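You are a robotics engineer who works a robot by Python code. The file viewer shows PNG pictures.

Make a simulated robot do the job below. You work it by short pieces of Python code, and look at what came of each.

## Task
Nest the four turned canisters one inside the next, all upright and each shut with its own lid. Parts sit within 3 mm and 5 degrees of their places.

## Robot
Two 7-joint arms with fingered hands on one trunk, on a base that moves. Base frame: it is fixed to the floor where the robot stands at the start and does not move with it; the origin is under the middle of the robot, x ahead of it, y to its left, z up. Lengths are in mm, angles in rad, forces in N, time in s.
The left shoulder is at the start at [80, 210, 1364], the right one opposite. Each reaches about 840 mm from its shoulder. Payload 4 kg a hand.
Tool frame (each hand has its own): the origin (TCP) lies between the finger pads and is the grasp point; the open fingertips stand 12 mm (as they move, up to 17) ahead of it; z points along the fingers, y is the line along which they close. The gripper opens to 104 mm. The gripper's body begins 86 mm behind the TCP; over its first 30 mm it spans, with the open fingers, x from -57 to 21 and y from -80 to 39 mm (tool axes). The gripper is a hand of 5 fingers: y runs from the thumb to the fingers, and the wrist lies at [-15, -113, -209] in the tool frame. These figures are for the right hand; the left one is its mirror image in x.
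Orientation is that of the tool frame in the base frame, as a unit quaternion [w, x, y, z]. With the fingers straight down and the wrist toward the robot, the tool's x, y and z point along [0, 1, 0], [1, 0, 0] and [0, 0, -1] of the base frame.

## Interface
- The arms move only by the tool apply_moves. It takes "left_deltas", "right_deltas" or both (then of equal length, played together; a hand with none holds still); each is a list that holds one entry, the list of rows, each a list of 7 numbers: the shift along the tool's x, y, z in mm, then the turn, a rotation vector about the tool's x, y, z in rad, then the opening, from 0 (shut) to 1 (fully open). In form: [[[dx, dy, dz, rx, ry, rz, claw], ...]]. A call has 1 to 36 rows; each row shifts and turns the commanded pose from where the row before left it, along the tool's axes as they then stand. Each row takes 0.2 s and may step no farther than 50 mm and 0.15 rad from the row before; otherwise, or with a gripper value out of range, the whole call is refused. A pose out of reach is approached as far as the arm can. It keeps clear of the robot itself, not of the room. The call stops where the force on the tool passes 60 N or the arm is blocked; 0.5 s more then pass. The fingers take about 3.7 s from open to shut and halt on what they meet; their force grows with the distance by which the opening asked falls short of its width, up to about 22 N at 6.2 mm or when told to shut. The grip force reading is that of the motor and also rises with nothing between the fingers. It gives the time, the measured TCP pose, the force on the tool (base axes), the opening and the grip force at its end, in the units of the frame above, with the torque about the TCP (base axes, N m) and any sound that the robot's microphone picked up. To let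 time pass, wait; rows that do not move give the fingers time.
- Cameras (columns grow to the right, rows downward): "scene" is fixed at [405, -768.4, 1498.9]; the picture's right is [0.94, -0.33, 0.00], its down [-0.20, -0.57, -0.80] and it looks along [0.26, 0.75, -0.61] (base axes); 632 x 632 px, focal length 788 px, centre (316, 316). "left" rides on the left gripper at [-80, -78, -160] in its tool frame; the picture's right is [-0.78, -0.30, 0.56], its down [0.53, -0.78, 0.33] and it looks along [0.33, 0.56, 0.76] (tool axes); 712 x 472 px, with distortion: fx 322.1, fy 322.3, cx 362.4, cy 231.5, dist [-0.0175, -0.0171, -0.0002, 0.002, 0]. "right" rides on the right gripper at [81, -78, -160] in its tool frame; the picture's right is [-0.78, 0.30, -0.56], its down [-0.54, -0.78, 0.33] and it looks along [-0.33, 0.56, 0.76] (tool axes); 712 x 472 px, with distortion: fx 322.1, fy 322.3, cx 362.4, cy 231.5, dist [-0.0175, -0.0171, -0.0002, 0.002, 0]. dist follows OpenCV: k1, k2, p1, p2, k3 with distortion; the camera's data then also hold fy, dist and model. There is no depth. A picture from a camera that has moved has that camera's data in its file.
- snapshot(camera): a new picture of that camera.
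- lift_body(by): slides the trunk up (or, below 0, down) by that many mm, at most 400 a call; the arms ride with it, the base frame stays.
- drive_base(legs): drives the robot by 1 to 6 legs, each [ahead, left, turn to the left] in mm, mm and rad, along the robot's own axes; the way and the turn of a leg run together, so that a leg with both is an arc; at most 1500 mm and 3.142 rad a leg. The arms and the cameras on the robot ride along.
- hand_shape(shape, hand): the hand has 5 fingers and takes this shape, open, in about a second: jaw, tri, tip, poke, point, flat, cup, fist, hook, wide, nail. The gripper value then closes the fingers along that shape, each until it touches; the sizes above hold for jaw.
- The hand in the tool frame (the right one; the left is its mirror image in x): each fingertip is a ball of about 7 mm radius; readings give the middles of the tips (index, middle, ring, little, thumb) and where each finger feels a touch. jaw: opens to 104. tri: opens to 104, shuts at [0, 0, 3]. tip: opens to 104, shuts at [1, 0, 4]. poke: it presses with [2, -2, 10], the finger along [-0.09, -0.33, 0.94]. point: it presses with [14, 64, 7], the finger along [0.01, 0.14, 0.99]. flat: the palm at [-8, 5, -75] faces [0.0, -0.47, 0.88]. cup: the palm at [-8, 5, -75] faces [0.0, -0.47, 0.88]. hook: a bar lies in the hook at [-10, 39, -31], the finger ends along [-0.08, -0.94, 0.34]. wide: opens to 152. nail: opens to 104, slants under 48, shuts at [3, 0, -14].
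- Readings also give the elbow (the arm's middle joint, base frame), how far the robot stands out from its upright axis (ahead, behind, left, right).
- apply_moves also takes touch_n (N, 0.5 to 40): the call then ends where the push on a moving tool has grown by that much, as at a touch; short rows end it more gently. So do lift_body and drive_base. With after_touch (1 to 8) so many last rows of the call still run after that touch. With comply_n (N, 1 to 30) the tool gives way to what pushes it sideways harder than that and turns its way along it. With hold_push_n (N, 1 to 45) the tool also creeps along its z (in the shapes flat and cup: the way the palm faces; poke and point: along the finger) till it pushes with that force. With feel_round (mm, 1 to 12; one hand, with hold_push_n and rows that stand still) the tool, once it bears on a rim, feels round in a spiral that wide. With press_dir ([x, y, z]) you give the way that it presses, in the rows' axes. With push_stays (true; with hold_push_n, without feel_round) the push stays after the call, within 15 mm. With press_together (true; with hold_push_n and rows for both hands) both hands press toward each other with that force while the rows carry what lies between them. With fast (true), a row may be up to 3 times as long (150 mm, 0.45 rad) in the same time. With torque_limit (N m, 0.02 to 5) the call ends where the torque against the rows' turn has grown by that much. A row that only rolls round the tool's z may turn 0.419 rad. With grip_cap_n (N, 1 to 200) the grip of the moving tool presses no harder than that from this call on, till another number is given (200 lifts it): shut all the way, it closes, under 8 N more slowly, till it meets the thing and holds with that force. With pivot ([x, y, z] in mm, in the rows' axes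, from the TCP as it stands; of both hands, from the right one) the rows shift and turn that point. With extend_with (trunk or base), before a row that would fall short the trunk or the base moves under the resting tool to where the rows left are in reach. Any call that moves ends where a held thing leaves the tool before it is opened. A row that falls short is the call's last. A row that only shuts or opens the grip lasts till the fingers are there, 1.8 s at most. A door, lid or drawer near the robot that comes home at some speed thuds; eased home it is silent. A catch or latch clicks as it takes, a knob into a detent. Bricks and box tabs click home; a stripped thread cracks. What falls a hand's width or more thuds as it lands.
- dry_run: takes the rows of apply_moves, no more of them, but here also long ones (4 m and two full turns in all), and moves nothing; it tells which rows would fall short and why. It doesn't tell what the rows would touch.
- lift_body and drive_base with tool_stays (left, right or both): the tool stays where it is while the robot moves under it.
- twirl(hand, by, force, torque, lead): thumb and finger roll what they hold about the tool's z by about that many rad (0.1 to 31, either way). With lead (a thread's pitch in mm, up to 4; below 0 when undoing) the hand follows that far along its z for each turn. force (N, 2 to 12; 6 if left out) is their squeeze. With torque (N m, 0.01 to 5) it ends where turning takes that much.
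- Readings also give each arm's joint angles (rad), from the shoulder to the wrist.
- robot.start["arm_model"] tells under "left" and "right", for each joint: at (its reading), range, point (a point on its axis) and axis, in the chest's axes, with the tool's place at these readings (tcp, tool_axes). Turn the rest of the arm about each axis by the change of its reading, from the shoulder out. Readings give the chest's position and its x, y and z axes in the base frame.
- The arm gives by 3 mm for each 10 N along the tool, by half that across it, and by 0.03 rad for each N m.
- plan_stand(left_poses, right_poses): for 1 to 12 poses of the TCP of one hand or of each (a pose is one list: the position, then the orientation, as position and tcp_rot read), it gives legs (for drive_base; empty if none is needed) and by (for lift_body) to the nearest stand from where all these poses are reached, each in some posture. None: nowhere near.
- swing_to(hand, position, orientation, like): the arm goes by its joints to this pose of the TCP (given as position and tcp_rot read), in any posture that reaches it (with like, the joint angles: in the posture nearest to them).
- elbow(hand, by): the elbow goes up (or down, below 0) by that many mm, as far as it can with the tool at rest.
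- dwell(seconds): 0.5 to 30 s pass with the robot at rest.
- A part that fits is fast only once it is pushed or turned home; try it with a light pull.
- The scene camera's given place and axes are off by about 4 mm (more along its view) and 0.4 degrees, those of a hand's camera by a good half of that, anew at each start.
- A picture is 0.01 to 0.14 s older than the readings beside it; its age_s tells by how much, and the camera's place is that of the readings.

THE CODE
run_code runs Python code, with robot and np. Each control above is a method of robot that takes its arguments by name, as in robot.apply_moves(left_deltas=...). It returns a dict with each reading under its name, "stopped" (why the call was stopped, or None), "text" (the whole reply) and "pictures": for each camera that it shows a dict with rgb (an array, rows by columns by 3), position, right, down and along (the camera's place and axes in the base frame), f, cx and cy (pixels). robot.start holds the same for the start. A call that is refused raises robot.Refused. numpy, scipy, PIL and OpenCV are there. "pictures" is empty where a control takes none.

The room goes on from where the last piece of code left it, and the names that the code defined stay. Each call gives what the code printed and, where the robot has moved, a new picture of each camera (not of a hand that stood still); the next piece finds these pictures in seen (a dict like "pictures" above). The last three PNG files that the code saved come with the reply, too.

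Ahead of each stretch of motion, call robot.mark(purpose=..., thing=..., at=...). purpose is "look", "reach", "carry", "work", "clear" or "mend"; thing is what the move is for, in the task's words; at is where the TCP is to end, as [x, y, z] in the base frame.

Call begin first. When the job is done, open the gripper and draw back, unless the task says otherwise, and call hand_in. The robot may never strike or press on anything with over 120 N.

Request:
begin()

```text
The code runs in /workdir/runs/start0.
time: 0.0
left_position: [478.5, 117.6, 1113.0]
left_tcp_rot: [0.0, 0.707, 0.707, 0.0]
left_wrist_force: [0.2, 0.4, 0.1]
left_torque: [0.0, 0.01, 0.04]
left_gripper_width: 103.6
left_finger_force: 0.1
left_shape: jaw
left_fingertips: [[-6.0, 58.3, 2.7], [11.5, 58.9, 3.7], [29.1, 60.3, 0.0], [42.2, 57.3, -18.9], [0.4, -58.9, 1.8]]
left_joint angles: [-0.216, 0.445, -0.061, 1.979, -0.145, -1.796, 0.202]
left_elbow: [187.4, 185.1, 1083.2]
right_position: [382.0, -259.5, 1125.9]
right_tcp_rot: [-0.002, 0.707, 0.707, 0.0]
right_wrist_force: [-1.1, 0.2, 0.8]
right_torque: [-0.02, -0.01, 0.01]
right_gripper_width: 103.8
right_finger_force: 0.0
right_shape: jaw
right_fingertips: [[5.7, 58.2, 2.9], [-10.8, 59.4, 4.2], [-28.1, 59.1, -0.1], [-43.6, 57.5, -19.0], [0.0, -59.2, 2.1]]
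right_joint angles: [-0.194, 0.312, 0.574, 2.337, 0.084, -1.998, -0.353]
right_elbow: [153.5, -185.1, 1072.2]
trunk travel left (down, up): [-739.0, 101.0]
robot x, y, heading: [1.3, -1.1, -0.001]
stands out: [555.0, 270.0, 287.0, 322.0]
chest position: [3.0, 0.1, 1363.3]
chest axes: [[1.0, 0.0, -0.002], [0.0, 1.0, 0.0003], [0.002, -0.0003, 1.0]]
at 0 s; pictures: scene, right, left
```

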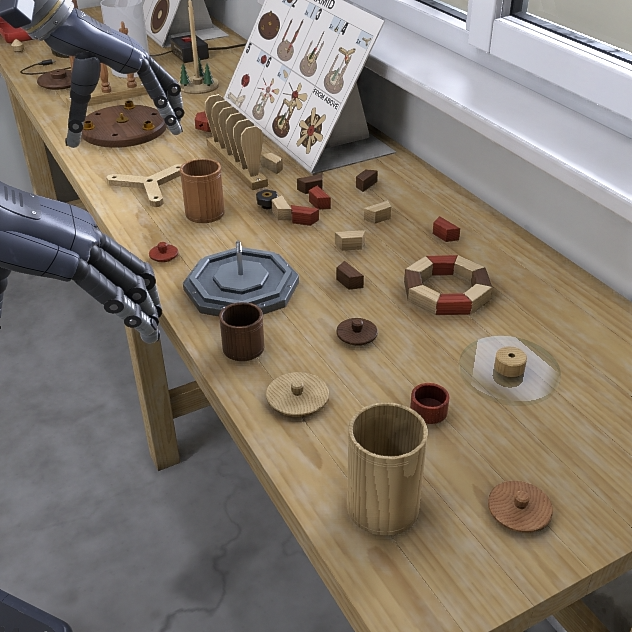

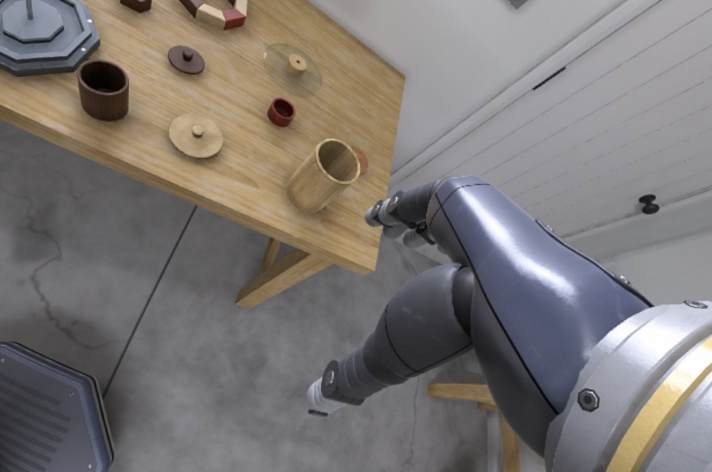

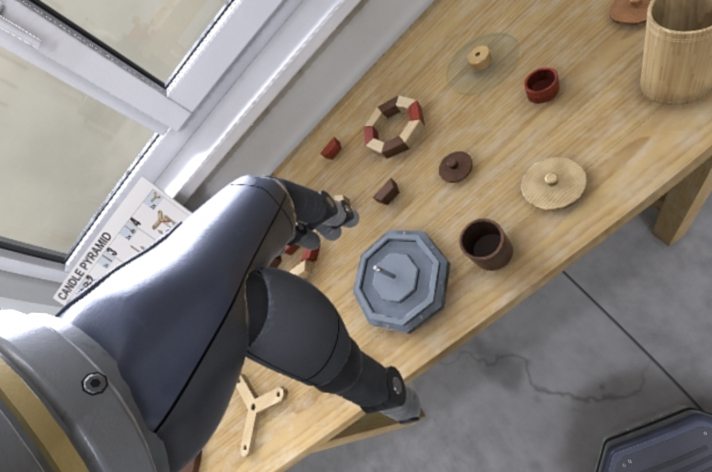

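```python
import numpy as np, cv2, os
from PIL import Image
S=robot.start
print(S.keys())
P0=S['pictures']
for k,v in P0.items():
    print(k,{a:(b if a!='rgb' else b.shape) for a,b in v.items()})
print(S['arm_model'])
def crop(p,x0,y0,x1,y1,s,name):
    im=Image.fromarray(np.asarray(p['rgb']).astype(np.uint8)).crop((x0,y0,x1,y1)).resize((int((x1-x0)*s),int((y1-y0)*s)),Image.LANCZOS)
    im.save(name); return im
crop(P0['scene'],130,130,400,400,4,'a.png')
crop(P0['scene'],250,300,600,560,3.5,'b.png')
crop(P0['left'],400,0,712,290,4,'c.png')
```

```text
dict_keys(['stopped', 'text', 'time', 'left_position', 'left_tcp_rot', 'left_wrist_force', 'left_torque', 'left_gripper_width', 'left_finger_force', 'left_shape', 'left_fingertips', 'left_joint angles', 'left_elbow', 'right_position', 'right_tcp_rot', 'right_wrist_force', 'right_torque', 'right_gripper_width', 'right_finger_force', 'right_shape', 'right_fingertips', 'right_joint angles', 'right_elbow', 'trunk travel left (down, up)', 'robot x, y, heading', 'stands out', 'chest position', 'chest axes', 'pictures', 'arm_model'])
scene {'position': array([ 405. , -768.4, 1498.9]), 'right': array([ 0.9444, -0.3289,  0.    ]), 'down': array([-0.1991, -0.5716, -0.796 ]), 'along': array([ 0.2618,  0.7518, -0.6052]), 'f': 788.3, 'cx': 316.0, 'cy': 316.0, 'age_s': 0.029, 'rgb': (632, 632, 3)}
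right {'position': array([ 304.5, -179.2, 1286.7]), 'right': array([ 0.2966, -0.7757,  0.5571]), 'down': array([-0.7776, -0.5347, -0.3308]), 'along': array([ 0.5545, -0.3351, -0.7617]), 'f': 322.1, 'cx': 362.4, 'cy': 231.5, 'fy': 322.3, 'dist': array([-0.0175, -0.0171, -0.0002,  0.002 ,  0.    ]), 'model': 'radial', 'age_s': 0.022, 'rgb': (472, 712, 3)}
left {'position': array([ 401.9,   34. , 1271.9]), 'right': array([-0.2966, -0.7762, -0.5563]), 'down': array([-0.7779,  0.5343, -0.3308]), 'along': array([ 0.554 ,  0.3346, -0.7623]), 'f': 322.1, 'cx': 362.4, 'cy': 231.5, 'fy': 322.3, 'dist': array([-0.0175, -0.0171, -0.0002,  0.002 ,  0.    ]), 'model': 'radial', 'age_s': 0.05, 'rgb': (472, 712, 3)}
{'left': {'at': [-0.2159, 0.44523, -0.06109, 1.97955, -0.14451, -1.79525, 0.20176], 'range': [[-1.8675, 1.8675], [-1.15192, 2.16421], [-2.56563, 2.56563], [0.03491, 2.56563], [-2.86234, 2.86234], [-2.00713, 2.00713], [-3.00197, 3.00197]], 'point': [[77.1, 210.4, 70.2], [77.2, 210.3, 0.2], [115.3, 202.0, -80.9], [186.7, 187.6, -278.9], [232.2, 172.6, -193.4], [360.0, 132.8, -39.4], [402.3, 132.8, -95.2]], 'axis': [[-0.002, 0.0003, 1.0], [-0.2143, -0.9768, -0.0002], [-0.4225, 0.0925, 0.9016], [-0.2677, -0.9631, -0.0266], [-0.6266, 0.195, -0.7545], [-0.1595, -0.9798, -0.1207], [-0.6042, 0.0002, 0.7968]], 'slides': [False, False, False, False, False, False, False], 'tcp': [474.1, 117.8, -248.3], 'tool_axes': [[-0.0001, 1.0, -0.0003], [1.0, 0.0001, 0.003], [0.003, -0.0003, -1.0]]}, 'right': {'at': [-0.19443, 0.31206, 0.57474, 2.33665, 0.08325, -1.99875, -0.35203], 'range': [[-1.8675, 1.8675], [-1.15192, 2.16421], [-2.56563, 2.56563], [0.03491, 2.56563], [-2.86234, 2.86234], [-2.00713, 2.00713], [-3.00197, 3.00197]], 'point': [[77.1, -209.6, 70.3], [77.2, -209.7, 0.3], [104.5, -204.3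, -85.3], [150.4, -184.4, -290.2], [175.0, -210.1, -198.8], [262.8, -274.2, -26.2], [305.0, -274.2, -82.0]], 'axis': [[0.002, -0.0003, -1.0], [0.1932, -0.9812, 0.0006], [0.3032, 0.0591, -0.9511], [-0.3452, -0.9235, -0.1674], [0.43, -0.3142, 0.8464], [-0.2747, -0.9386, -0.2089], [0.6039, 0.0006, -0.797]], 'slides': [False, False, False, False, False, False, False], 'tcp': [376.8, -259.0, -235.1], 'tool_axes': [[-0.0002, 1.0, 0.0007], [1.0, 0.0002, 0.0027], [0.0027, 0.0007, -1.0]]}}
at 0 s; pictures: a.png, b.png, c.png
```

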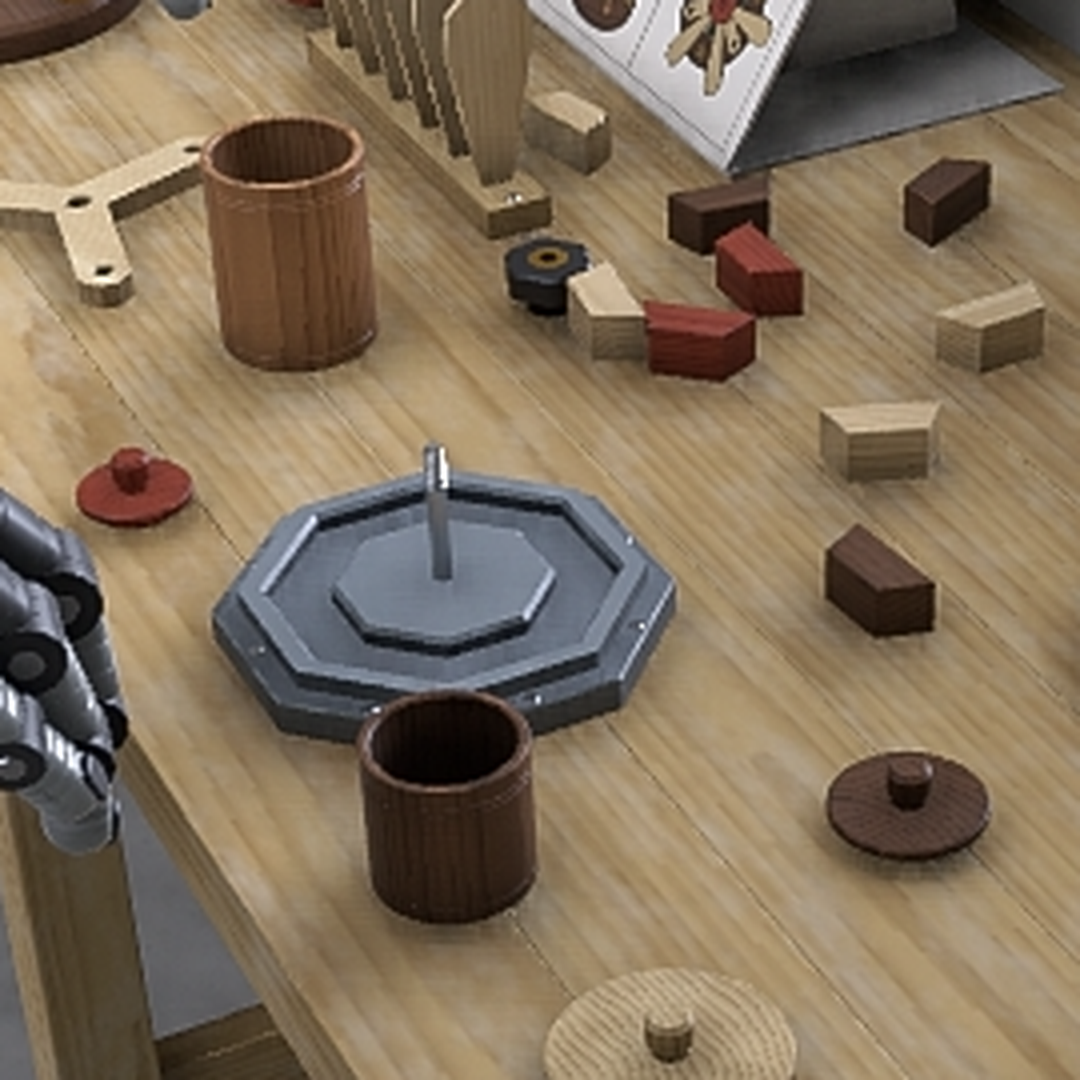

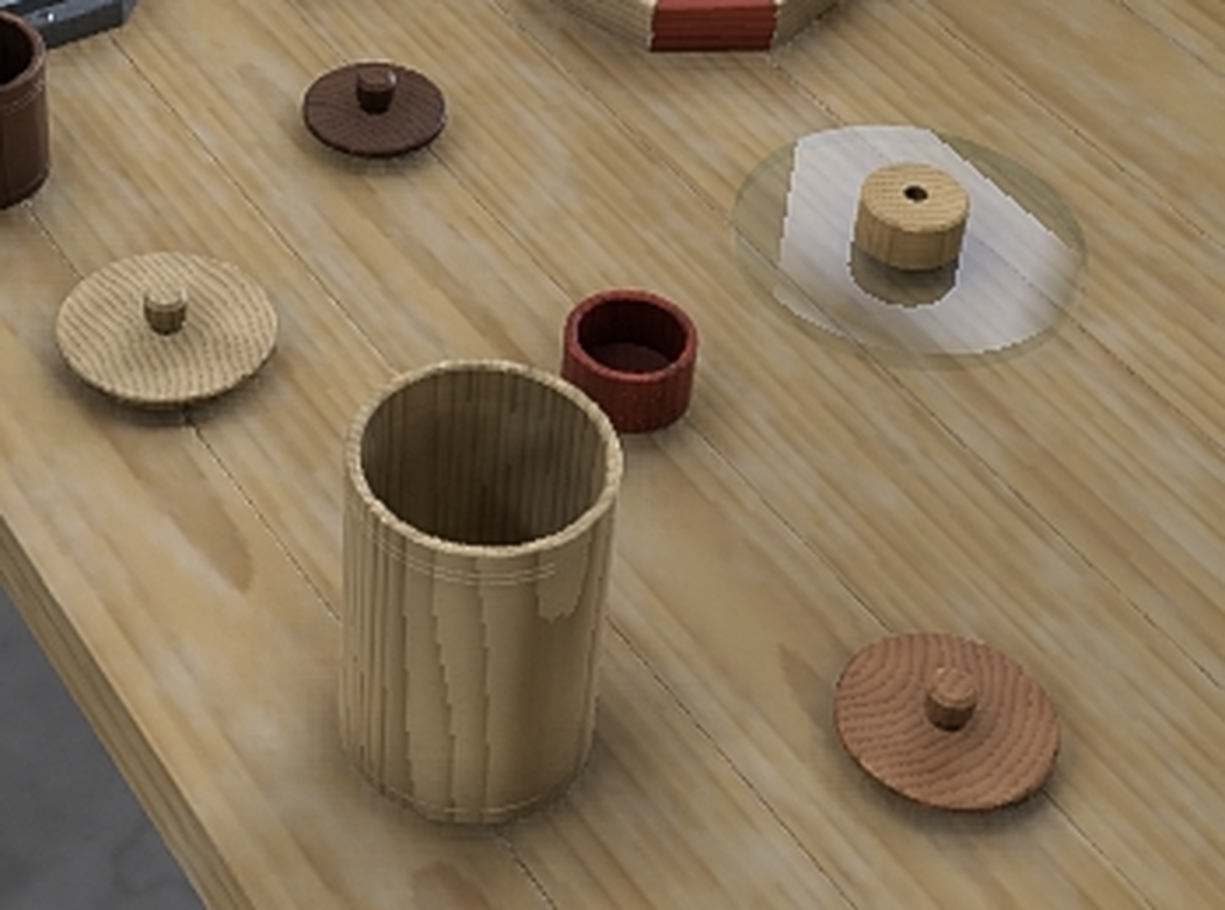

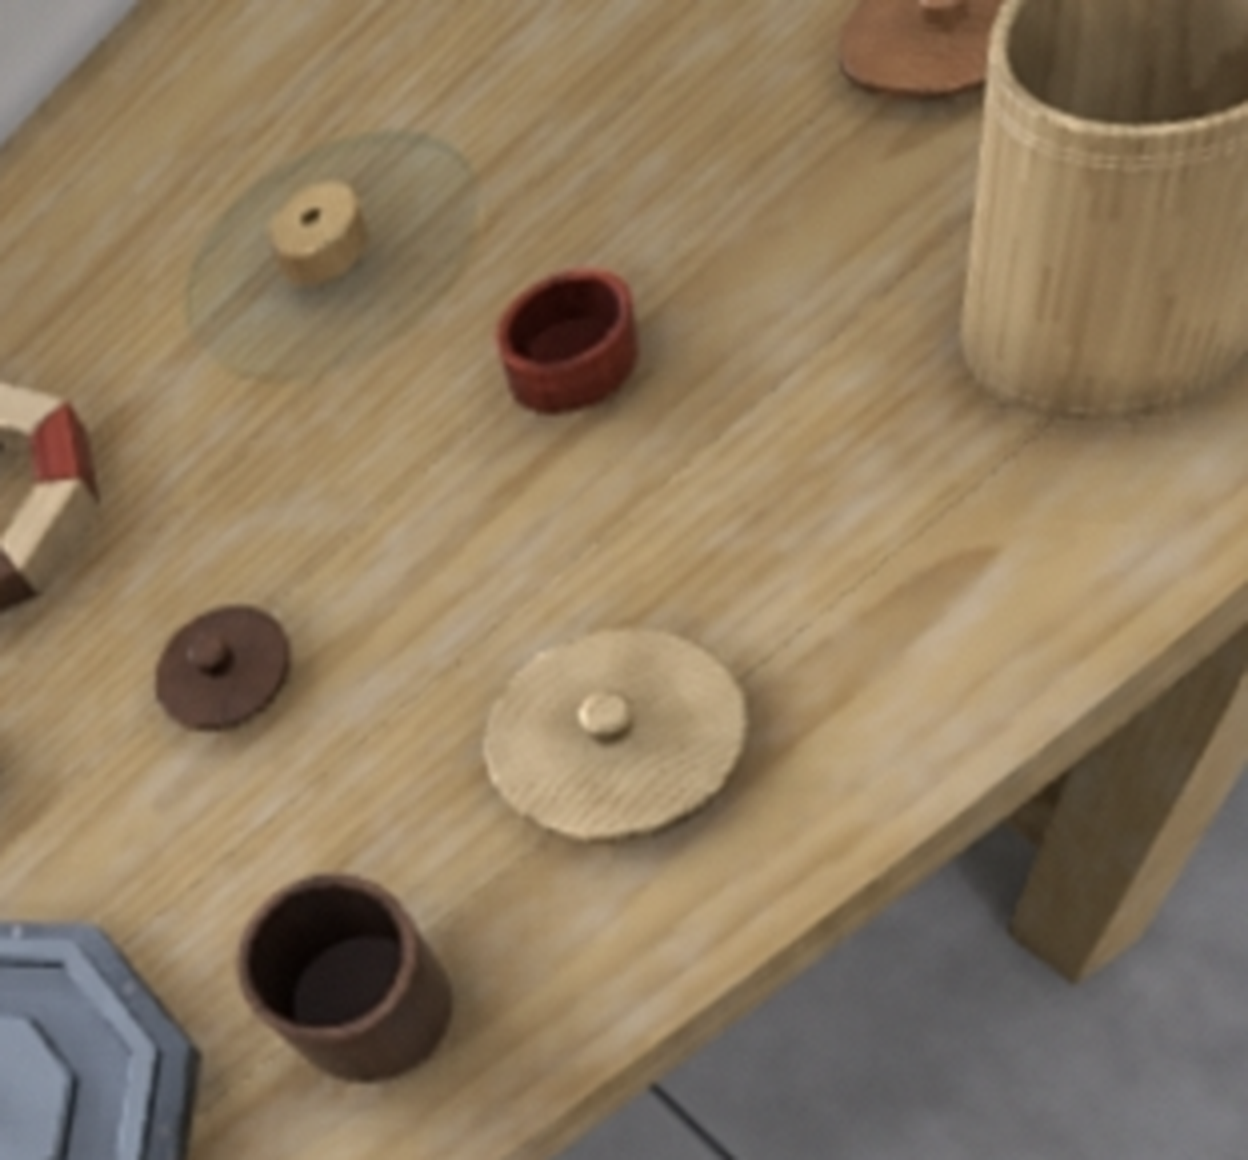

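```python
from scipy.optimize import least_squares
from scipy.spatial.transform import Rotation as Rot
def proj(p,X):
    X=np.atleast_2d(X).astype(float)-p['position']
    x=X@p['right'];y=X@p['down'];z=X@p['along']
    x=x/z;y=y/z
    if 'dist' in p:
        k1,k2,p1,p2,k3=p['dist'];r2=x*x+y*y;r=1+k1*r2+k2*r2**2+k3*r2**3
        x,y=x*r+2*p1*x*y+p2*(r2+2*x*x), y*r+p1*(r2+2*y*y)+2*p2*x*y
    return np.stack([p['cx']+p['f']*x,p['cy']+p.get('fy',p['f'])*y],-1)
def ray(p,uv):
    uv=np.atleast_2d(uv).astype(float)
    x=(uv[:,0]-p['cx'])/p['f'];y=(uv[:,1]-p['cy'])/p.get('fy',p['f'])
    if 'dist' in p:
        k1,k2,p1,p2,k3=p['dist'];x0,y0=x.copy(),y.copy()
        for i in range(30):
            r2=x*x+y*y;r=1+k1*r2+k2*r2**2+k3*r2**3
            x,y=(x0-(2*p1*x*y+p2*(r2+2*x*x)))/r,(y0-(p1*(r2+2*y*y)+2*p2*x*y))/r
    d=x[:,None]*p['right']+y[:,None]*p['down']+p['along']
    return d/np.linalg.norm(d,axis=1)[:,None]
def onz(p,uv,z):
    d=ray(p,uv);return p['position']+d*((z-p['position'][2])/d[:,2])[:,None]
def tri(obs):
    A=np.zeros((3,3));b=np.zeros(3)
    for p,uv in obs:
        d=ray(p,uv)[0];M=np.eye(3)-np.outer(d,d);A+=M;b+=M@p['position']
    X=np.linalg.solve(A,b)
    return X,[np.round(proj(p,X)[0]-uv,1) for p,uv in obs]
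def snap(cam,n=6):
    ps=[robot.snapshot(camera=cam)['pictures'][cam] for i in range(n)]
    p=dict(ps[-1]);p['rgb']=np.mean([np.asarray(q['rgb']).astype(float) for q in ps],0);return p
A0={c:snap(c,8) for c in ['scene','left','right']}
r=robot.snapshot(camera='scene');print(r['text'])
for c in A0: print(A0[c]['position'],A0[c]['along'])
def gcrop(p,x0,y0,x1,y1,s,name=None,over=None,gam=1.0,step=10):
    a=np.clip(np.asarray(p['rgb']).astype(float),0,255)
    a=(255*(a/255)**gam).astype(np.uint8)
    im=Image.fromarray(a).crop((x0,y0,x1,y1)).resize((int((x1-x0)*s),int((y1-y0)*s)),Image.BICUBIC)
    a=np.array(im)
    for x in range((x0//step+1)*step,x1,step):
        X=int((x-x0+.5)*s);cv2.line(a,(X,0),(X,8),(0,255,255),1);cv2.putText(a,str(x),(X-12,20),0,.38,(0,255,255),1)
    for y in range((y0//step+1)*step,y1,step):
        Y=int((y-y0+.5)*s);cv2.line(a,(0,Y),(8,Y),(0,255,255),1);cv2.putText(a,str(y),(10,Y+4),0,.38,(0,255,255),1)
    if over is not None:
        for o in over:
            for u in proj(p,o):
                if np.all(np.abs(u)<3000):
                    cv2.circle(a,(int(round((u[0]-x0+.5)*s-.5)),int(round((u[1]-y0+.5)*s-.5))),1,(0,255,0),-1)
    if name: Image.fromarray(a).save(name)
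    return a
gcrop(A0['scene'],140,140,290,370,5,'a.png')
gcrop(A0['scene'],255,305,565,545,4,'b.png')
gcrop(A0['right'],60,30,380,230,4,'c.png')
```

```text
taken
[ 405.  -768.4 1498.9] [ 0.2618  0.7518 -0.6052]
[ 401.9   34.  1271.9] [ 0.554   0.3346 -0.7623]
[ 304.5 -179.2 1286.7] [ 0.5545 -0.3351 -0.7617]
at 0 s; pictures: a.png, b.png, c.png
```

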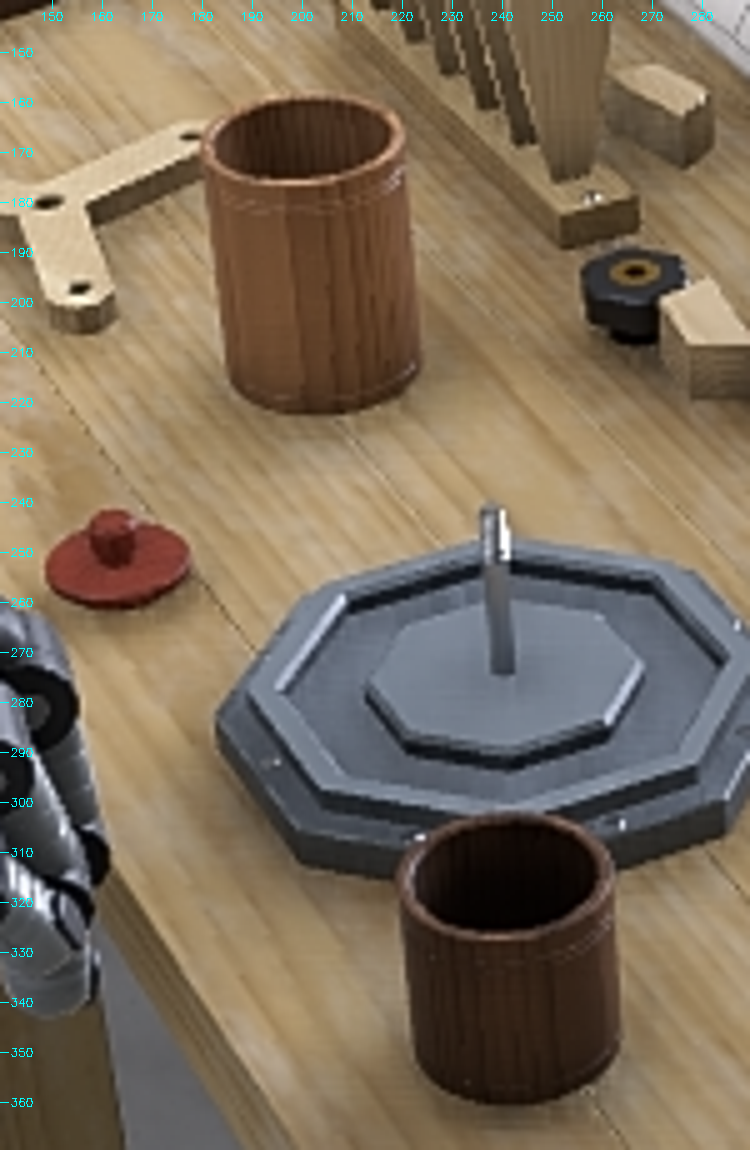

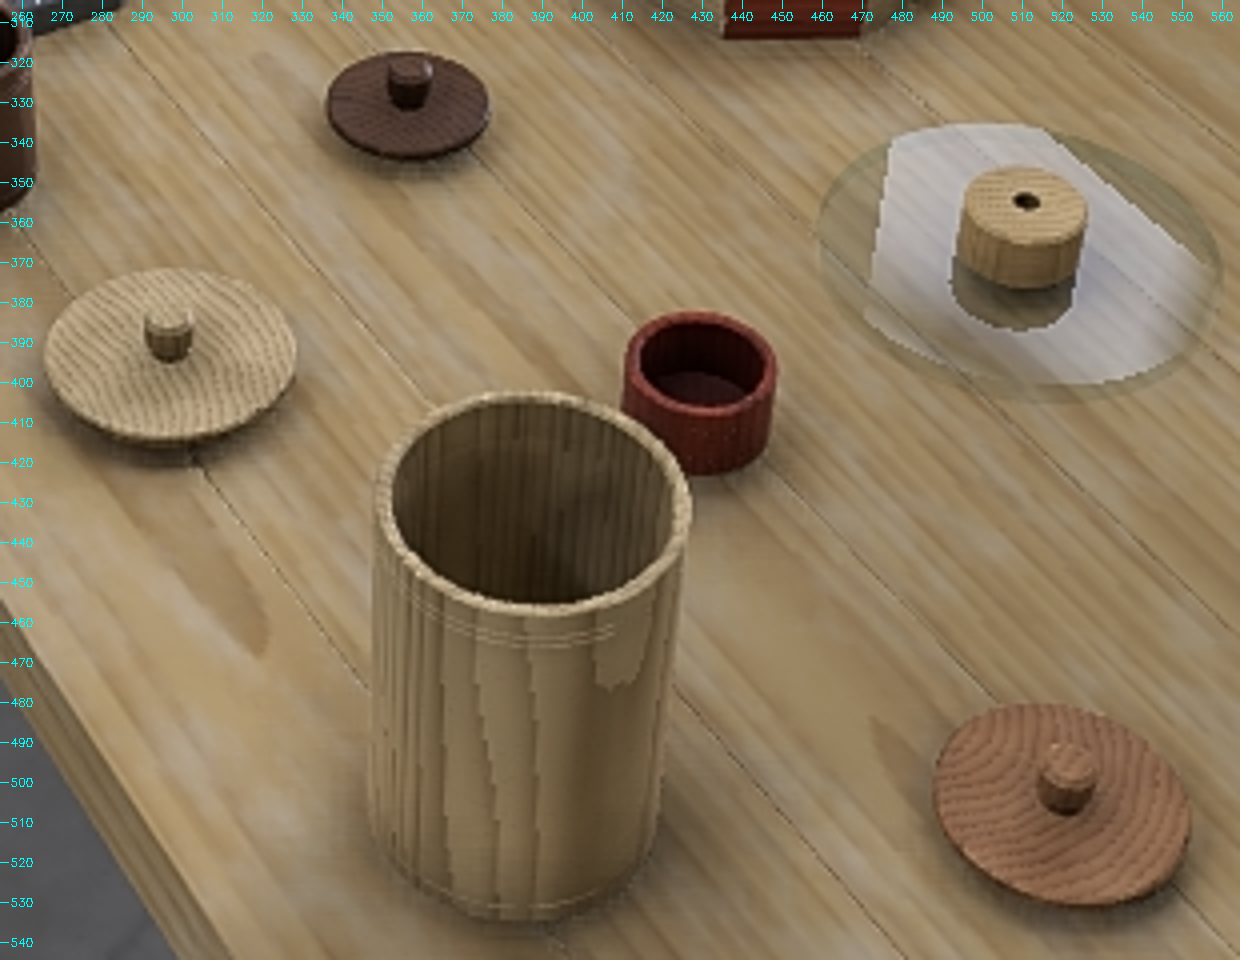

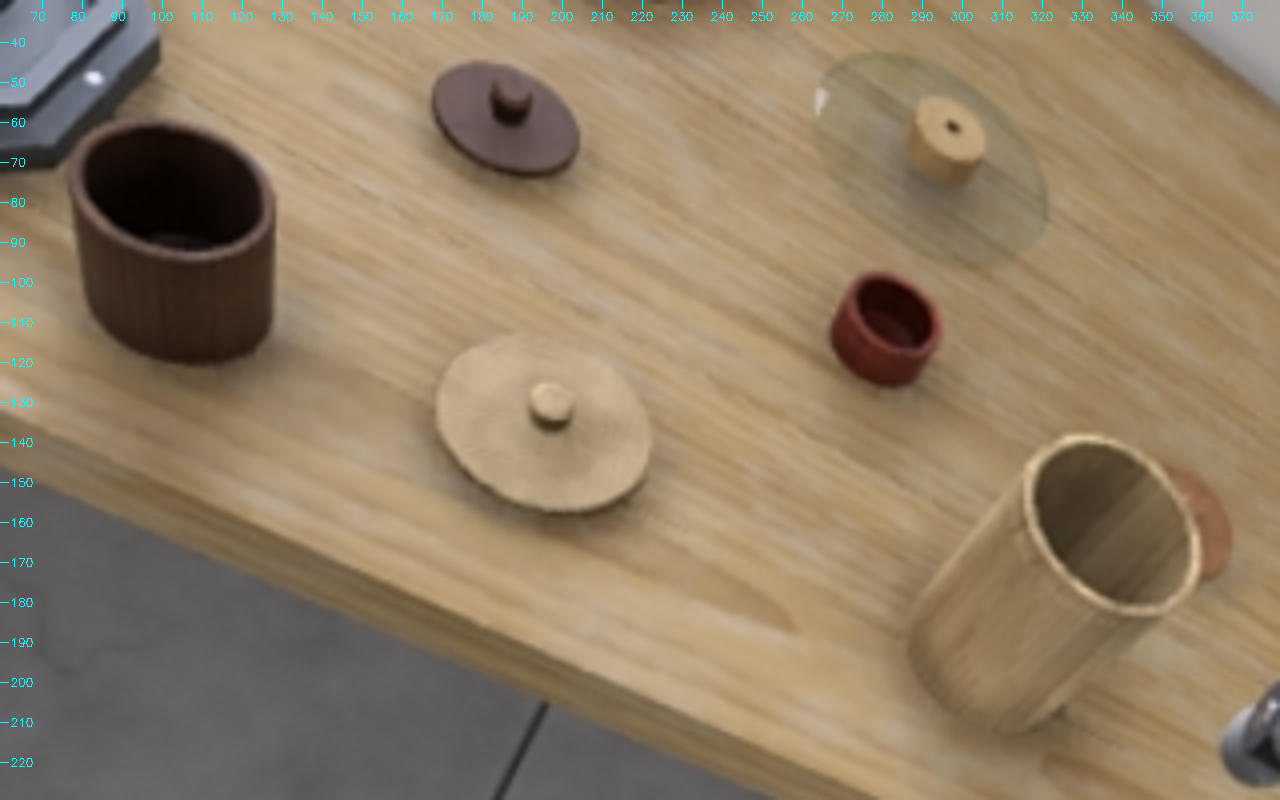

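```python
sc,lf,rt=A0['scene'],A0['left'],A0['right']
def U(x,y,x0,y0,s): return np.array([x0+x/s-.5,y0+y/s-.5])
b=lambda x,y:U(x,y,255,305,4); c=lambda x,y:U(x,y,60,30,4); l=lambda x,y:U(x,y,400,0,4); a=lambda x,y:U(x,y,140,140,5)
F={'hole':[(sc,b(1026,201)),(rt,c(953,127)),(lf,l(311,216))],
'k2':[(sc,b(409,68)),(rt,c(511,91)),(lf,l(207,652))],
'k4':[(sc,b(168,323)),(rt,c(552,402)),(lf,l(603,713))],
'c1':[(sc,b(700,362)),(rt,c(892,316)),(lf,l(565,320))],
'c2':[(sc,a(507,876)),(rt,c(171,190)),(lf,l(328,956))],
'c4':[(sc,b(533,503)),(rt,c(1112,525))]}
for k,o in F.items():
    X,e=tri(o);print(k,X.round(1),e)
    if len(o)==3:
        print('   ',[tri([o[i],o[j]])[0].round(1) for i,j in[(0,1),(0,2),(1,2)]])
```

```text
hole [ 905.6 -105.4  828.4] [array([-1. ,  3.2]), array([-0.3, -2.4]), array([ 0.4, -0.9])]
    [array([ 903.6, -107.3,  831. ]), array([ 906.3, -103.6,  829.8]), array([ 916.5, -107.2,  816.8])]
k2 [743.9  35.4 822.3] [array([-0.9,  2.8]), array([-1.5, -2.7]), array([ 0.4, -1.4])]
    [array([741.7,  31.3, 826.7]), array([744.2,  37.6, 823.4]), array([753.1,  37. , 808.5])]
k4 [625.1 -59.3 821.5] [array([-0.5,  1.7]), array([-1.3, -1.9]), array([ 0.9, -1. ])]
    [array([623.4, -62.4, 825.4]), array([625.4, -57.5, 822.1]), array([630. , -59.9, 811.4])]
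c1 [ 770.9 -138.8  827.8] [array([-1.5,  3. ]), array([-0. , -2.3]), array([ 0.2, -0.6])]
    [array([ 770.1, -139.9,  829.4]), array([ 771.8, -137.5,  829.4]), array([ 776.3, -140.9,  819.1])]
c2 [584.5  57.9 858.9] [array([-1.3,  2.3]), array([-1.4, -2.6]), array([ 0.1, -1.4])]
    [array([583.8,  54.7, 862.1]), array([584.7,  59.2, 860.3]), array([587.4,  59.3, 850.1])]
c4 [ 658.7 -257.5  920.5] [array([-1.3,  1.8]), array([ 0.4, -1.4])]
at 0 s; pictures: none, as the robot has not moved
```

```python
def tile(ims,name,ncol=2):
    h=max(i.shape[0] for i in ims);w=max(i.shape[1] for i in ims);nr=(len(ims)+ncol-1)//ncol
    T=np.zeros((h*nr,w*ncol,3),np.uint8)
    for k,i in enumerate(ims): T[(k//ncol)*h:(k//ncol)*h+i.shape[0],(k%ncol)*w:(k%ncol)*w+i.shape[1]]=i
    Image.fromarray(T).save(name)
tile([gcrop(sc,140,230,188,270,12,gam=.7),gcrop(sc,332,310,380,350,12,gam=.6),gcrop(sc,262,365,334,425,8,gam=.8),gcrop(sc,484,475,556,538,8,gam=.7)],'a.png')
tile([gcrop(sc,404,377,456,429,11,gam=.6),gcrop(sc,210,297,274,364,9,gam=.6),gcrop(sc,168,153,238,226,8,gam=.8),gcrop(sc,340,395,435,470,6,gam=.9)],'b.png')
for n,(u0,u1,v,z) in dict(c1=(410.4,448.6,395,828),c2=(218.9,262.7,314.7,859),c3=(179.5,220.7,167.5,890),c4=(348,427.5,430,920),l1=(148.5,177.7,252,808),l2=(336.2,377,330,808),l3=(487.7,552.3,505,808),l4=(265.4,329,392,808)).items():
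    X=onz(sc,[(u0+u1)/2,v],z)[0];dep=(X-sc['position'])@sc['along'];print(n,X.round(1),round((u1-u0)*dep/sc['f'],1))
```

```text
c1 [ 775.1 -134.5  828. ] 47.5
c2 [587.3  62.5 859. ] 58.9
c3 [619.6 445.8 890. ] 69.9
c4 [ 661.3 -254.7  920. ] 81.1
l1 [526.1 333.3 808. ] 47.3
l2 [747.4  40.  808. ] 57.7
l3 [ 802.9 -308.7  808. ] 71.1
l4 [628.  -54.6 808. ] 81.7
at 0 s; pictures: a.png, b.png
```

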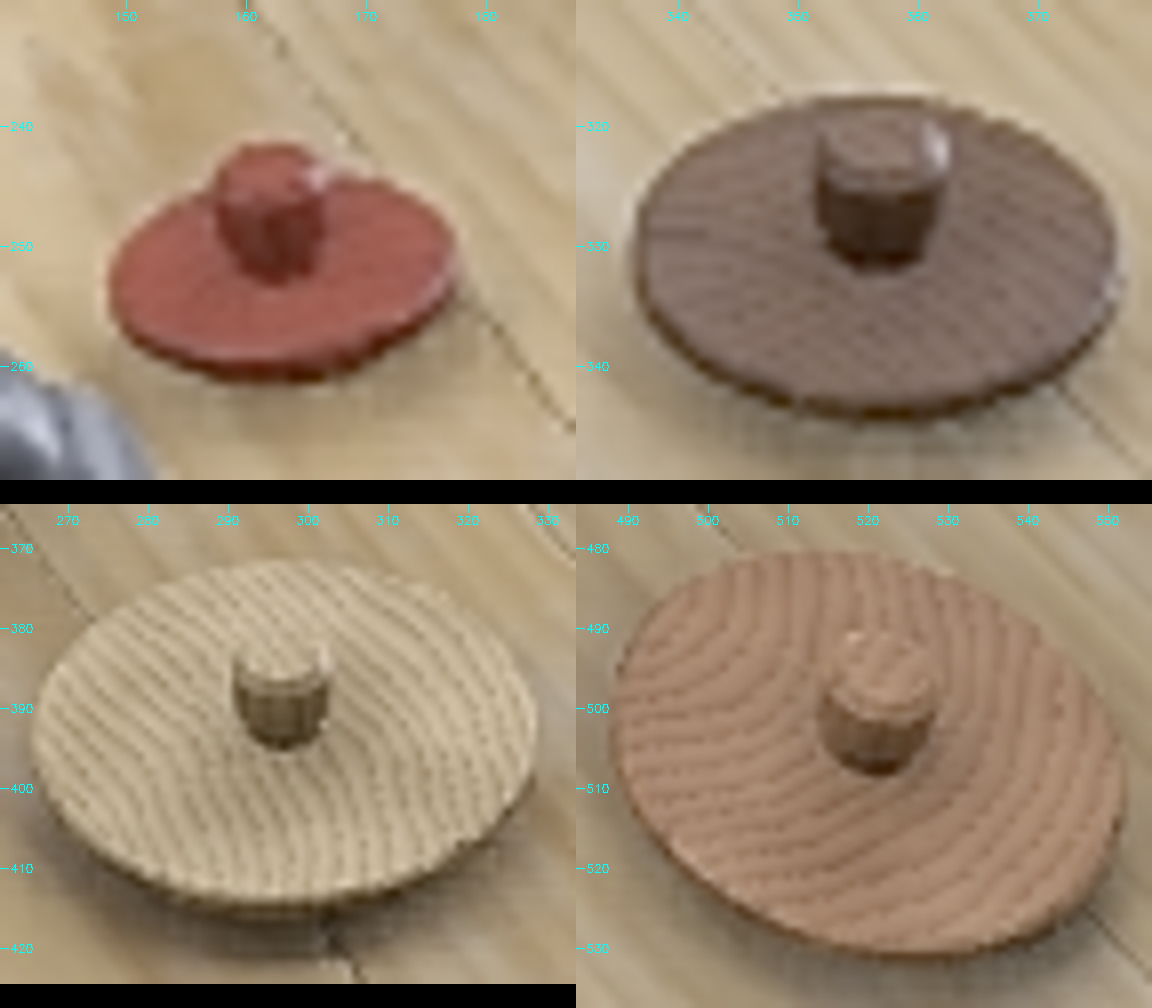

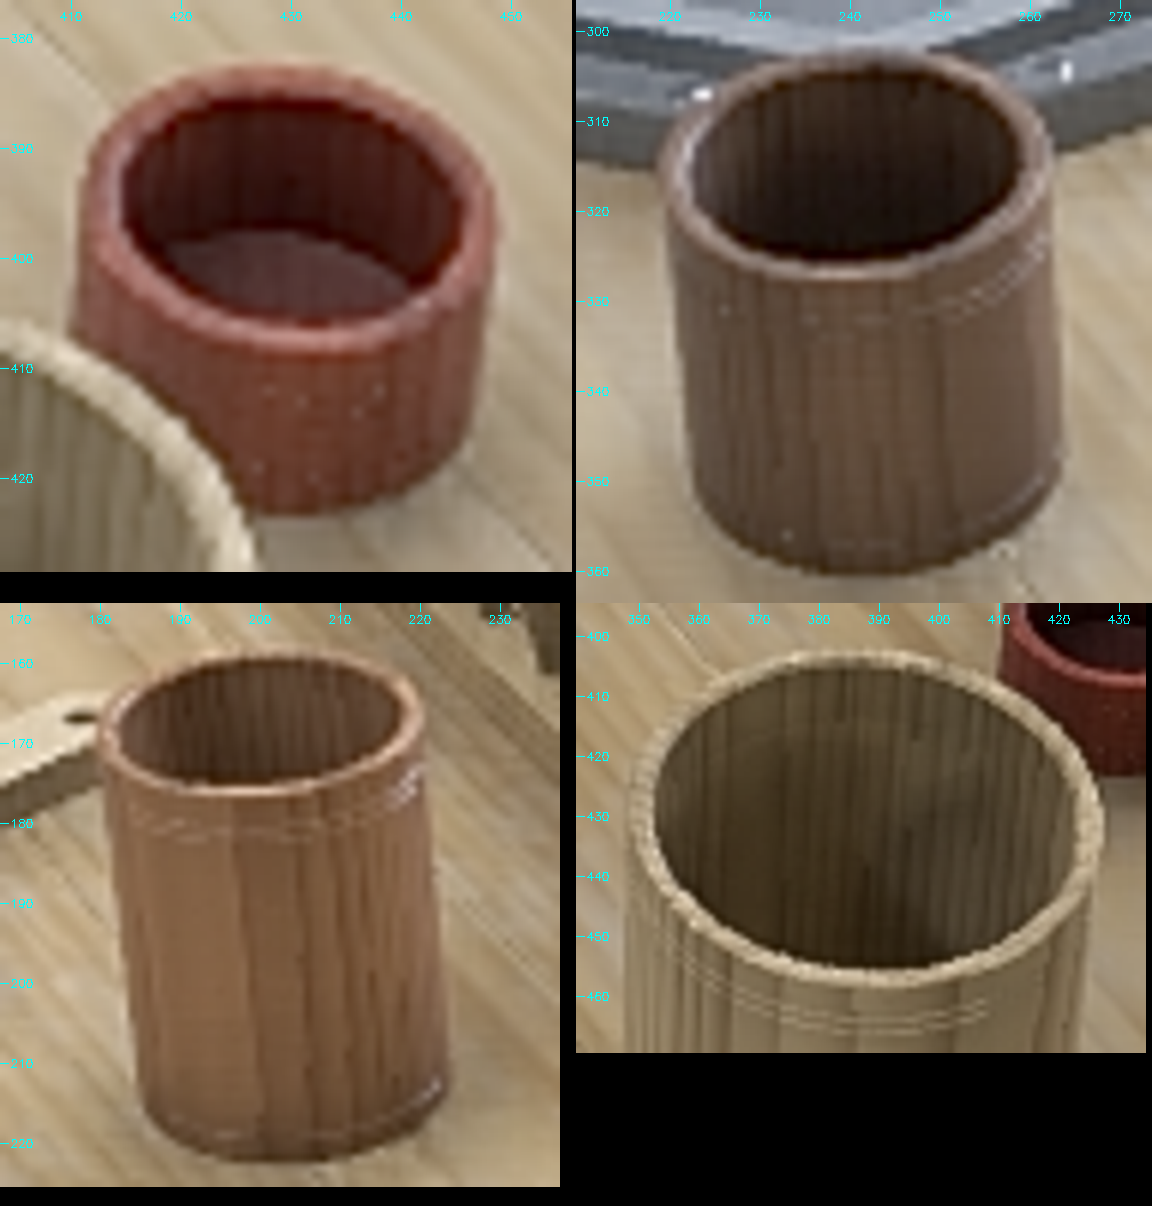

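```python
print('edge',onz(rt,[[0,105],[200,191],[375,270],[405,76]],800).round())
print('edge',onz(lf,[[712,143],[560,268],[300,462]],800).round())
print('legs',onz(rt,[[240,303],[250,308]],0).round(),onz(lf,[[668,245],[420,418]],0).round(),onz(sc,[[158,470],[178,463]],0).round())
print('base',onz(rt,[[15,343],[92,378],[112,460]],200).round(),onz(lf,[[607,437],[688,408]],200).round())
def Rdown(yaw):
    R0=np.array([[0,1,0],[1,0,0],[0,0,-1.]]).T
    return Rot.from_euler('z',yaw).as_matrix()@R0
def quat(R):
    q=Rot.from_matrix(R).as_quat();return [q[3],q[0],q[1],q[2]]
def Rq(q): return Rot.from_quat([q[1],q[2],q[3],q[0]]).as_matrix()
AM=S['arm_model']
def fk(h,q,full=False):
    m=AM[h];R=np.eye(3);t=np.zeros(3);pts=[]
    for i in range(7):
        p=np.array(m['point'][i]);ax=np.array(m['axis'][i]);ax=ax/np.linalg.norm(ax)
        pts.append(R@p+t)
        Ri=Rot.from_rotvec(ax*(q[i]-m['at'][i])).as_matrix()
        t=R@(p-Ri@p)+t;R=R@Ri
    P=R@np.array(m['tcp'])+t;Rt=R@np.array(m['tool_axes']).T
    return (P,Rt,pts) if full else (P,Rt)
def ik(h,P,R,q0=None):
    m=AM[h];q0=np.array(m['at'] if q0 is None else q0);lo,hi=np.array(m['range']).T
    def f(q):
        p,r=fk(h,q);return np.r_[p-P,300*Rot.from_matrix(r@R.T).as_rotvec(),0.5*(q-q0)]
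    s=least_squares(f,np.clip(q0,lo+.051,hi-.051),bounds=(lo+.05,hi-.05));return s.x,np.linalg.norm(s.fun[:6])
T=dict(l1=(524,330,815),c1=(772,-138,840),c2=(585,58,870),l2=(744,36,815),c3=(617,441,900),c3u=(617,441,990),l3=(800,-311,815),c4=(659,-257,935),c4u=(659,-257,1050),l4=(625,-58,815))
for bx,by,bz in [(130,-200,-150),(150,-200,-170),(170,-180,-150)]:
    ch=np.array([3+bx,by,1363+bz]);print(bx,by,bz)
    for k,P in T.items():
        P=np.array(P,float);d=P-ch-[77,210,0];yaw=np.arctan2(d[1],d[0])
        q,e=ik('left',P-ch,Rdown(yaw));print('  ',k,round(yaw,2),q.round(2),round(e,1),(fk('left',q,1)[2][3]+ch).round())
```

```text
edge [[ 499.  137.  800.]
 [ 548. -117.  800.]
 [ 600. -447.  800.]
 [1200. -344.  800.]]
edge [[ 561. -222.  800.]
 [ 518.   -0.  800.]
 [ 427.  498.  800.]]
legs [[ 633. -373.    0.]
 [ 633. -416.    0.]] [[ 625. -350.    0.]
 [ 458.  645.    0.]] [[471. 623.   0.]
 [523. 629.   0.]]
base [[ 248.   81.  200.]
 [ 249. -109.  200.]
 [ 104. -251.  200.]] [[256.  94. 200.]
 [252. -95. 200.]]
130 -200 -150
   l1 0.79 [ 0.48  0.27  0.44  1.62 -0.03 -1.22 -0.15] 0.0 [269.  31. 919.]
   c1 -0.26 [-0.2   0.7  -0.05  1.07  0.04 -1.12 -0.02] 0.0 [385. -24. 971.]
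   c2 0.13 [ 0.03  0.11  0.16  1.98  0.02 -1.45 -0.07] 0.0 [225.   8. 913.]
   l2 0.05 [ 0.05  0.52  0.06  1.26  0.01 -1.13 -0.06] 0.0 [342.  15. 943.]
   c3 0.81 [ 0.71  0.82  0.25  1.1  -0.11 -1.26 -0.13] 0.0 [369. 141. 994.]
   c3u 0.81 [ 0.72  0.97  0.23  1.16 -0.13 -1.47 -0.13] 0.0 [ 391.  163. 1028.]
   l3 -0.5 [-0.47  1.11 -0.    0.26  0.03 -0.73 -0.04] 0.0 [ 442. -108. 1062.]
   c4 -0.54 [-0.4   0.66 -0.14  1.49  0.08 -1.5   0.03] 0.0 [367. -54. 965.]
   c4u -0.54 [-0.43  0.93 -0.1   1.5   0.1  -1.78  0.03] 0.0 [ 420.  -84. 1019.]
   l4 -0.16 [-0.12  0.16  0.    1.72  0.03 -1.24 -0.05] 0.0 [238.   7. 914.]
150 -200 -170
   l1 0.83 [ 0.48  0.25  0.47  1.71 -0.03 -1.3  -0.15] 0.0 [286.  29. 898.]
   c1 -0.27 [-0.2   0.65 -0.05  1.21  0.04 -1.22 -0.01] 0.0 [394. -22. 943.]
   c2 0.13 [ 0.04  0.1   0.17  2.08  0.03 -1.53 -0.07] 0.0 [240.   7. 893.]
   l2 0.05 [ 0.04  0.48  0.07  1.39  0.01 -1.22 -0.06] 0.0 [351.  14. 918.]
   c3 0.84 [ 0.72  0.81  0.27  1.2  -0.12 -1.34 -0.14] 0.0 [387. 140. 972.]
   c3u 0.84 [ 0.73  0.98  0.24  1.24 -0.14 -1.55 -0.14] 0.0 [ 411.  166. 1010.]
   l3 -0.51 [-0.47  0.99 -0.05  0.55  0.06 -0.9  -0.02] 0.0 [ 445.  -98. 1013.]
   c4 -0.56 [-0.41  0.66 -0.15  1.57  0.09 -1.58  0.04] 0.0 [387. -55. 945.]
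   c4u -0.56 [-0.45  0.96 -0.1   1.56  0.1  -1.87  0.04] 0.0 [ 443.  -89. 1005.]
   l4 -0.17 [-0.12  0.12  0.01  1.83  0.03 -1.31 -0.05] 0.0 [247.   8. 893.]
170 -180 -150
   l1 0.83 [ 0.42  0.12  0.5   1.77  0.01 -1.24 -0.11] 0.0 [273.  30. 913.]
   c1 -0.31 [-0.23  0.59 -0.07  1.24  0.05 -1.18 -0.01] 0.0 [397.  -3. 953.]
   c2 0.08 [-0.01 -0.03  0.15  2.11  0.04 -1.44 -0.05] 0.0 [222.  27. 914.]
   l2 0.01 [ 0.01  0.39  0.06  1.44  0.01 -1.18 -0.06] 0.0 [346.  30. 928.]
   c3 0.84 [ 0.69  0.69  0.3   1.32 -0.11 -1.35 -0.16] 0.0 [392. 138. 971.]
   c3u 0.84 [ 0.71  0.87  0.27  1.38 -0.14 -1.57 -0.16] 0.0 [ 419.  166. 1004.]
   l3 -0.55 [-0.51  0.95 -0.06  0.55  0.06 -0.86 -0.02] 0.0 [ 455.  -82. 1024.]
   c4 -0.61 [-0.45  0.61 -0.18  1.59  0.09 -1.54  0.04] 0.0 [392. -33. 956.]
   c4u -0.61 [-0.48  0.89 -0.13  1.6   0.11 -1.84  0.05] 0.0 [ 448.  -70. 1010.]
   l4 -0.23 [-0.16  0.04 -0.02  1.84  0.03 -1.24 -0.05] 0.0 [243.  32. 913.]
at 0 s; pictures: none, as the robot has not moved
```

```python
from scipy.interpolate import splprep,splev
from scipy.spatial.transform import Slerp
ST={'r':S,'claw':1.0}
VIEWS=[]
def pose(h='left'):
    r=ST['r'];return np.array(r[h+'_position'],float),Rq(r[h+'_tcp_rot'])
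def yawof(R): return np.arctan2(R[1,1],R[0,1])
def upd(r,show=True):
    ST['r']={**ST['r'],**r}
    if show:
        P,R=pose();print('t',r.get('time'),'P',P,'yaw',round(yawof(R),3),'zax',R[:,2].round(3),'F',r.get('left_wrist_force'),'w',r.get('left_gripper_width'),'g',r.get('left_finger_force'),'stop',r.get('stopped'))
    return r
def view(tag,n=5,scene=False):
    p=snap('left',n);P,R=pose();p.update(tag=tag,P=P,R=R,tips=np.array(ST['r']['left_fingertips']));VIEWS.append(p)
    if scene: p['scene']=snap('scene',n)
    return p
P_,R_=pose();lf.update(tag='start',P=P_,R=R_,tips=np.array(S['left_fingertips']));VIEWS.append(lf)
def chaikin(pts,rad):
    out=[pts[0]]
    for i in range(1,len(pts)-1):
        a_,b_,c_=pts[i-1],pts[i],pts[i+1]
        la=np.linalg.norm(a_-b_);lc=np.linalg.norm(c_-b_)
        p0=b_+(a_-b_)*min(rad/la,.5 if i>1 else .9);p1=b_+(c_-b_)*min(rad/lc,.5 if i<len(pts)-2 else .9)
        for t in np.linspace(0,1,12): out.append((1-t)**2*p0+2*t*(1-t)*b_+t*t*p1)
    out.append(pts[-1]);return np.array(out)
def mkrows(way,R1=None,claw=None,step=30,rad=40,nmin=2,clawspan=(0,.8)):
    P,R=pose();pts=[P]+[np.array(w,float) for w in way]
    C=chaikin(pts,rad);s=np.r_[0,np.cumsum(np.linalg.norm(np.diff(C,axis=0),axis=1))]
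    if R1 is None:R1=R
    rv=Rot.from_matrix(R.T@R1).as_rotvec()
    n=int(min(36,max(nmin,np.ceil(1.5*s[-1]/step),np.ceil(1.5*np.linalg.norm(rv)/.11))))
    c0=ST['claw'];c1=c0 if claw is None else claw
    rows=[];Pp,Rp=P,R
    for i in range(1,n+1):
        t=i/n;u=t*t*(3-2*t)
        Pi=np.array([np.interp(u*s[-1],s,C[:,k]) for k in range(3)]);Ri=R@Rot.from_rotvec(rv*u).as_matrix()
        cu=np.clip((t-clawspan[0])/(clawspan[1]-clawspan[0]),0,1)
        rows.append([*map(float,Rp.T@(Pi-Pp)),*map(float,Rot.from_matrix(Rp.T@Ri).as_rotvec()),float(c0+(c1-c0)*cu)]);Pp,Rp=Pi,Ri
    return rows
def go(way,R1=None,claw=None,step=30,rad=40,nmin=2,clawspan=(0,.8),dry=False,**kw):
    rows=mkrows(way,R1,claw,step,rad,nmin,clawspan)
    if dry:
        r=robot.dry_run(left_deltas=[rows]);print(len(rows),r['text']);return r
    r=robot.apply_moves(left_deltas=[rows],**kw);ST['claw']=rows[-1][6];return upd(r)
robot.mark(purpose='reach',thing='lid of the smallest (red) canister',at=[524,330,815])
r=upd(robot.hand_shape(shape='tri',hand='left'));print(r['text'])
view('tri',scene=True)
r=upd(robot.lift_body(by=-150));print(r['text'])
view('low',scene=True);rt1=snap('right')
go([[510,290,920],[524,330,870]],Rdown(0.2),claw=.4,dry=True)
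```

```text
t 0.9 P [ 478.6  117.7 1113.5] yaw 0.0 zax [ 0.  0. -1.] F [0.4, 0.3, 0.4] w 102.1 g 0.0 stop None
time: 0.9
left_position: [478.6, 117.7, 1113.5]
left_tcp_rot: [0.0, 0.707, 0.707, 0.0]
left_wrist_force: [0.4, 0.3, 0.4]
left_torque: [0.01, -0.02, 0.01]
left_gripper_width: 102.1
left_finger_force: 0.0
left_shape: tri
left_fingertips: [[-7.8, 58.4, 2.8], [9.1, 58.6, 3.9], [24.9, -8.1, -49.9], [36.5, -10.1, -54.7], [0.4, -58.9, 1.8]]
left_joint angles: [-0.216, 0.449, -0.061, 1.979, -0.145, -1.798, 0.201]
left_elbow: [190.0, 184.0, 1085.4]
right_position: [381.0, -260.1, 1126.6]
right_tcp_rot: [-0.002, 0.707, 0.707, 0.0]
right_wrist_force: [-0.2, 0.1, -0.5]
right_torque: [-0.01, 0.01, -0.02]
right_gripper_width: 103.8
right_finger_force: 0.1
right_shape: jaw
right_fingertips: [[5.7, 58.2, 2.9], [-10.8, 59.4, 4.2], [-28.1, 59.1, -0.1], [-43.6, 57.5, -19.0], [0.0, -59.2, 2.1]]
right_joint angles: [-0.194, 0.316, 0.574, 2.335, 0.08, -2.002, -0.353]
right_elbow: [156.3, -181.0, 1073.6]
trunk travel left (down, up): [-739.0, 101.0]
robot x, y, heading: [1.3, -1.1, -0.001]
stands out: [555.0, 270.0, 287.0, 322.0]
chest position: [2.9, 0.1, 1363.3]
chest axes: [[1.0, 0.0, -0.002], [0.0, 1.0, 0.0003], [0.002, -0.0003, 1.0]]
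t 3.3 P [479.3 118.7 963.5] yaw 0.0 zax [ 0.  0. -1.] F [1.2, 0.5, -0.1] w 102.1 g 0.0 stop None
time: 3.3
left_position: [479.3, 118.7, 963.5]
left_tcp_rot: [0.0, 0.707, 0.707, 0.0]
left_wrist_force: [1.2, 0.5, -0.1]
left_torque: [-0.01, 0.02, -0.03]
left_gripper_width: 102.1
left_finger_force: 0.0
left_shape: tri
left_fingertips: [[-7.8, 58.4, 2.8], [9.1, 58.6, 3.9], [24.5, -7.1, -54.9], [35.9, -8.4, -62.3], [0.1, -59.5, 2.4]]
left_joint angles: [-0.22, 0.447, -0.056, 1.977, -0.147, -1.796, 0.199]
left_elbow: [187.9, 186.1, 934.3]
right_position: [380.6, -260.5, 977.2]
right_tcp_rot: [-0.002, 0.707, 0.707, 0.0]
right_wrist_force: [-0.2, -0.1, 0.0]
right_torque: [-0.04, 0.0, 0.0]
right_gripper_width: 103.8
right_finger_force: 0.1
right_shape: jaw
right_fingertips: [[5.7, 58.2, 2.9], [-10.8, 59.4, 4.2], [-28.1, 59.1, -0.1], [-43.6, 57.5, -19.0], [0.0, -59.2, 2.1]]
right_joint angles: [-0.194, 0.316, 0.574, 2.335, 0.08, -2.002, -0.354]
right_elbow: [152.8, -186.4, 924.3]
trunk travel left (down, up): [-589.0, 251.0]
robot x, y, heading: [1.3, -1.1, -0.001]
stands out: [555.0, 270.0, 287.0, 322.0]
chest position: [2.2, 0.5, 1214.5]
chest axes: [[1.0, 0.0, -0.0019], [0.0, 1.0, 0.0002], [0.0019, -0.0002, 1.0]]
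13 every row is in reach
left fingertips at the last pose, as now bent (base frame): [[581.0, 332.0, 867.0], [578.0, 349.0, 866.0], [510.0, 352.0, 925.0], [507.0, 362.0, 932.0], [463.0, 317.0, 868.0]]
at 3 s; pictures: scene, right, left
```

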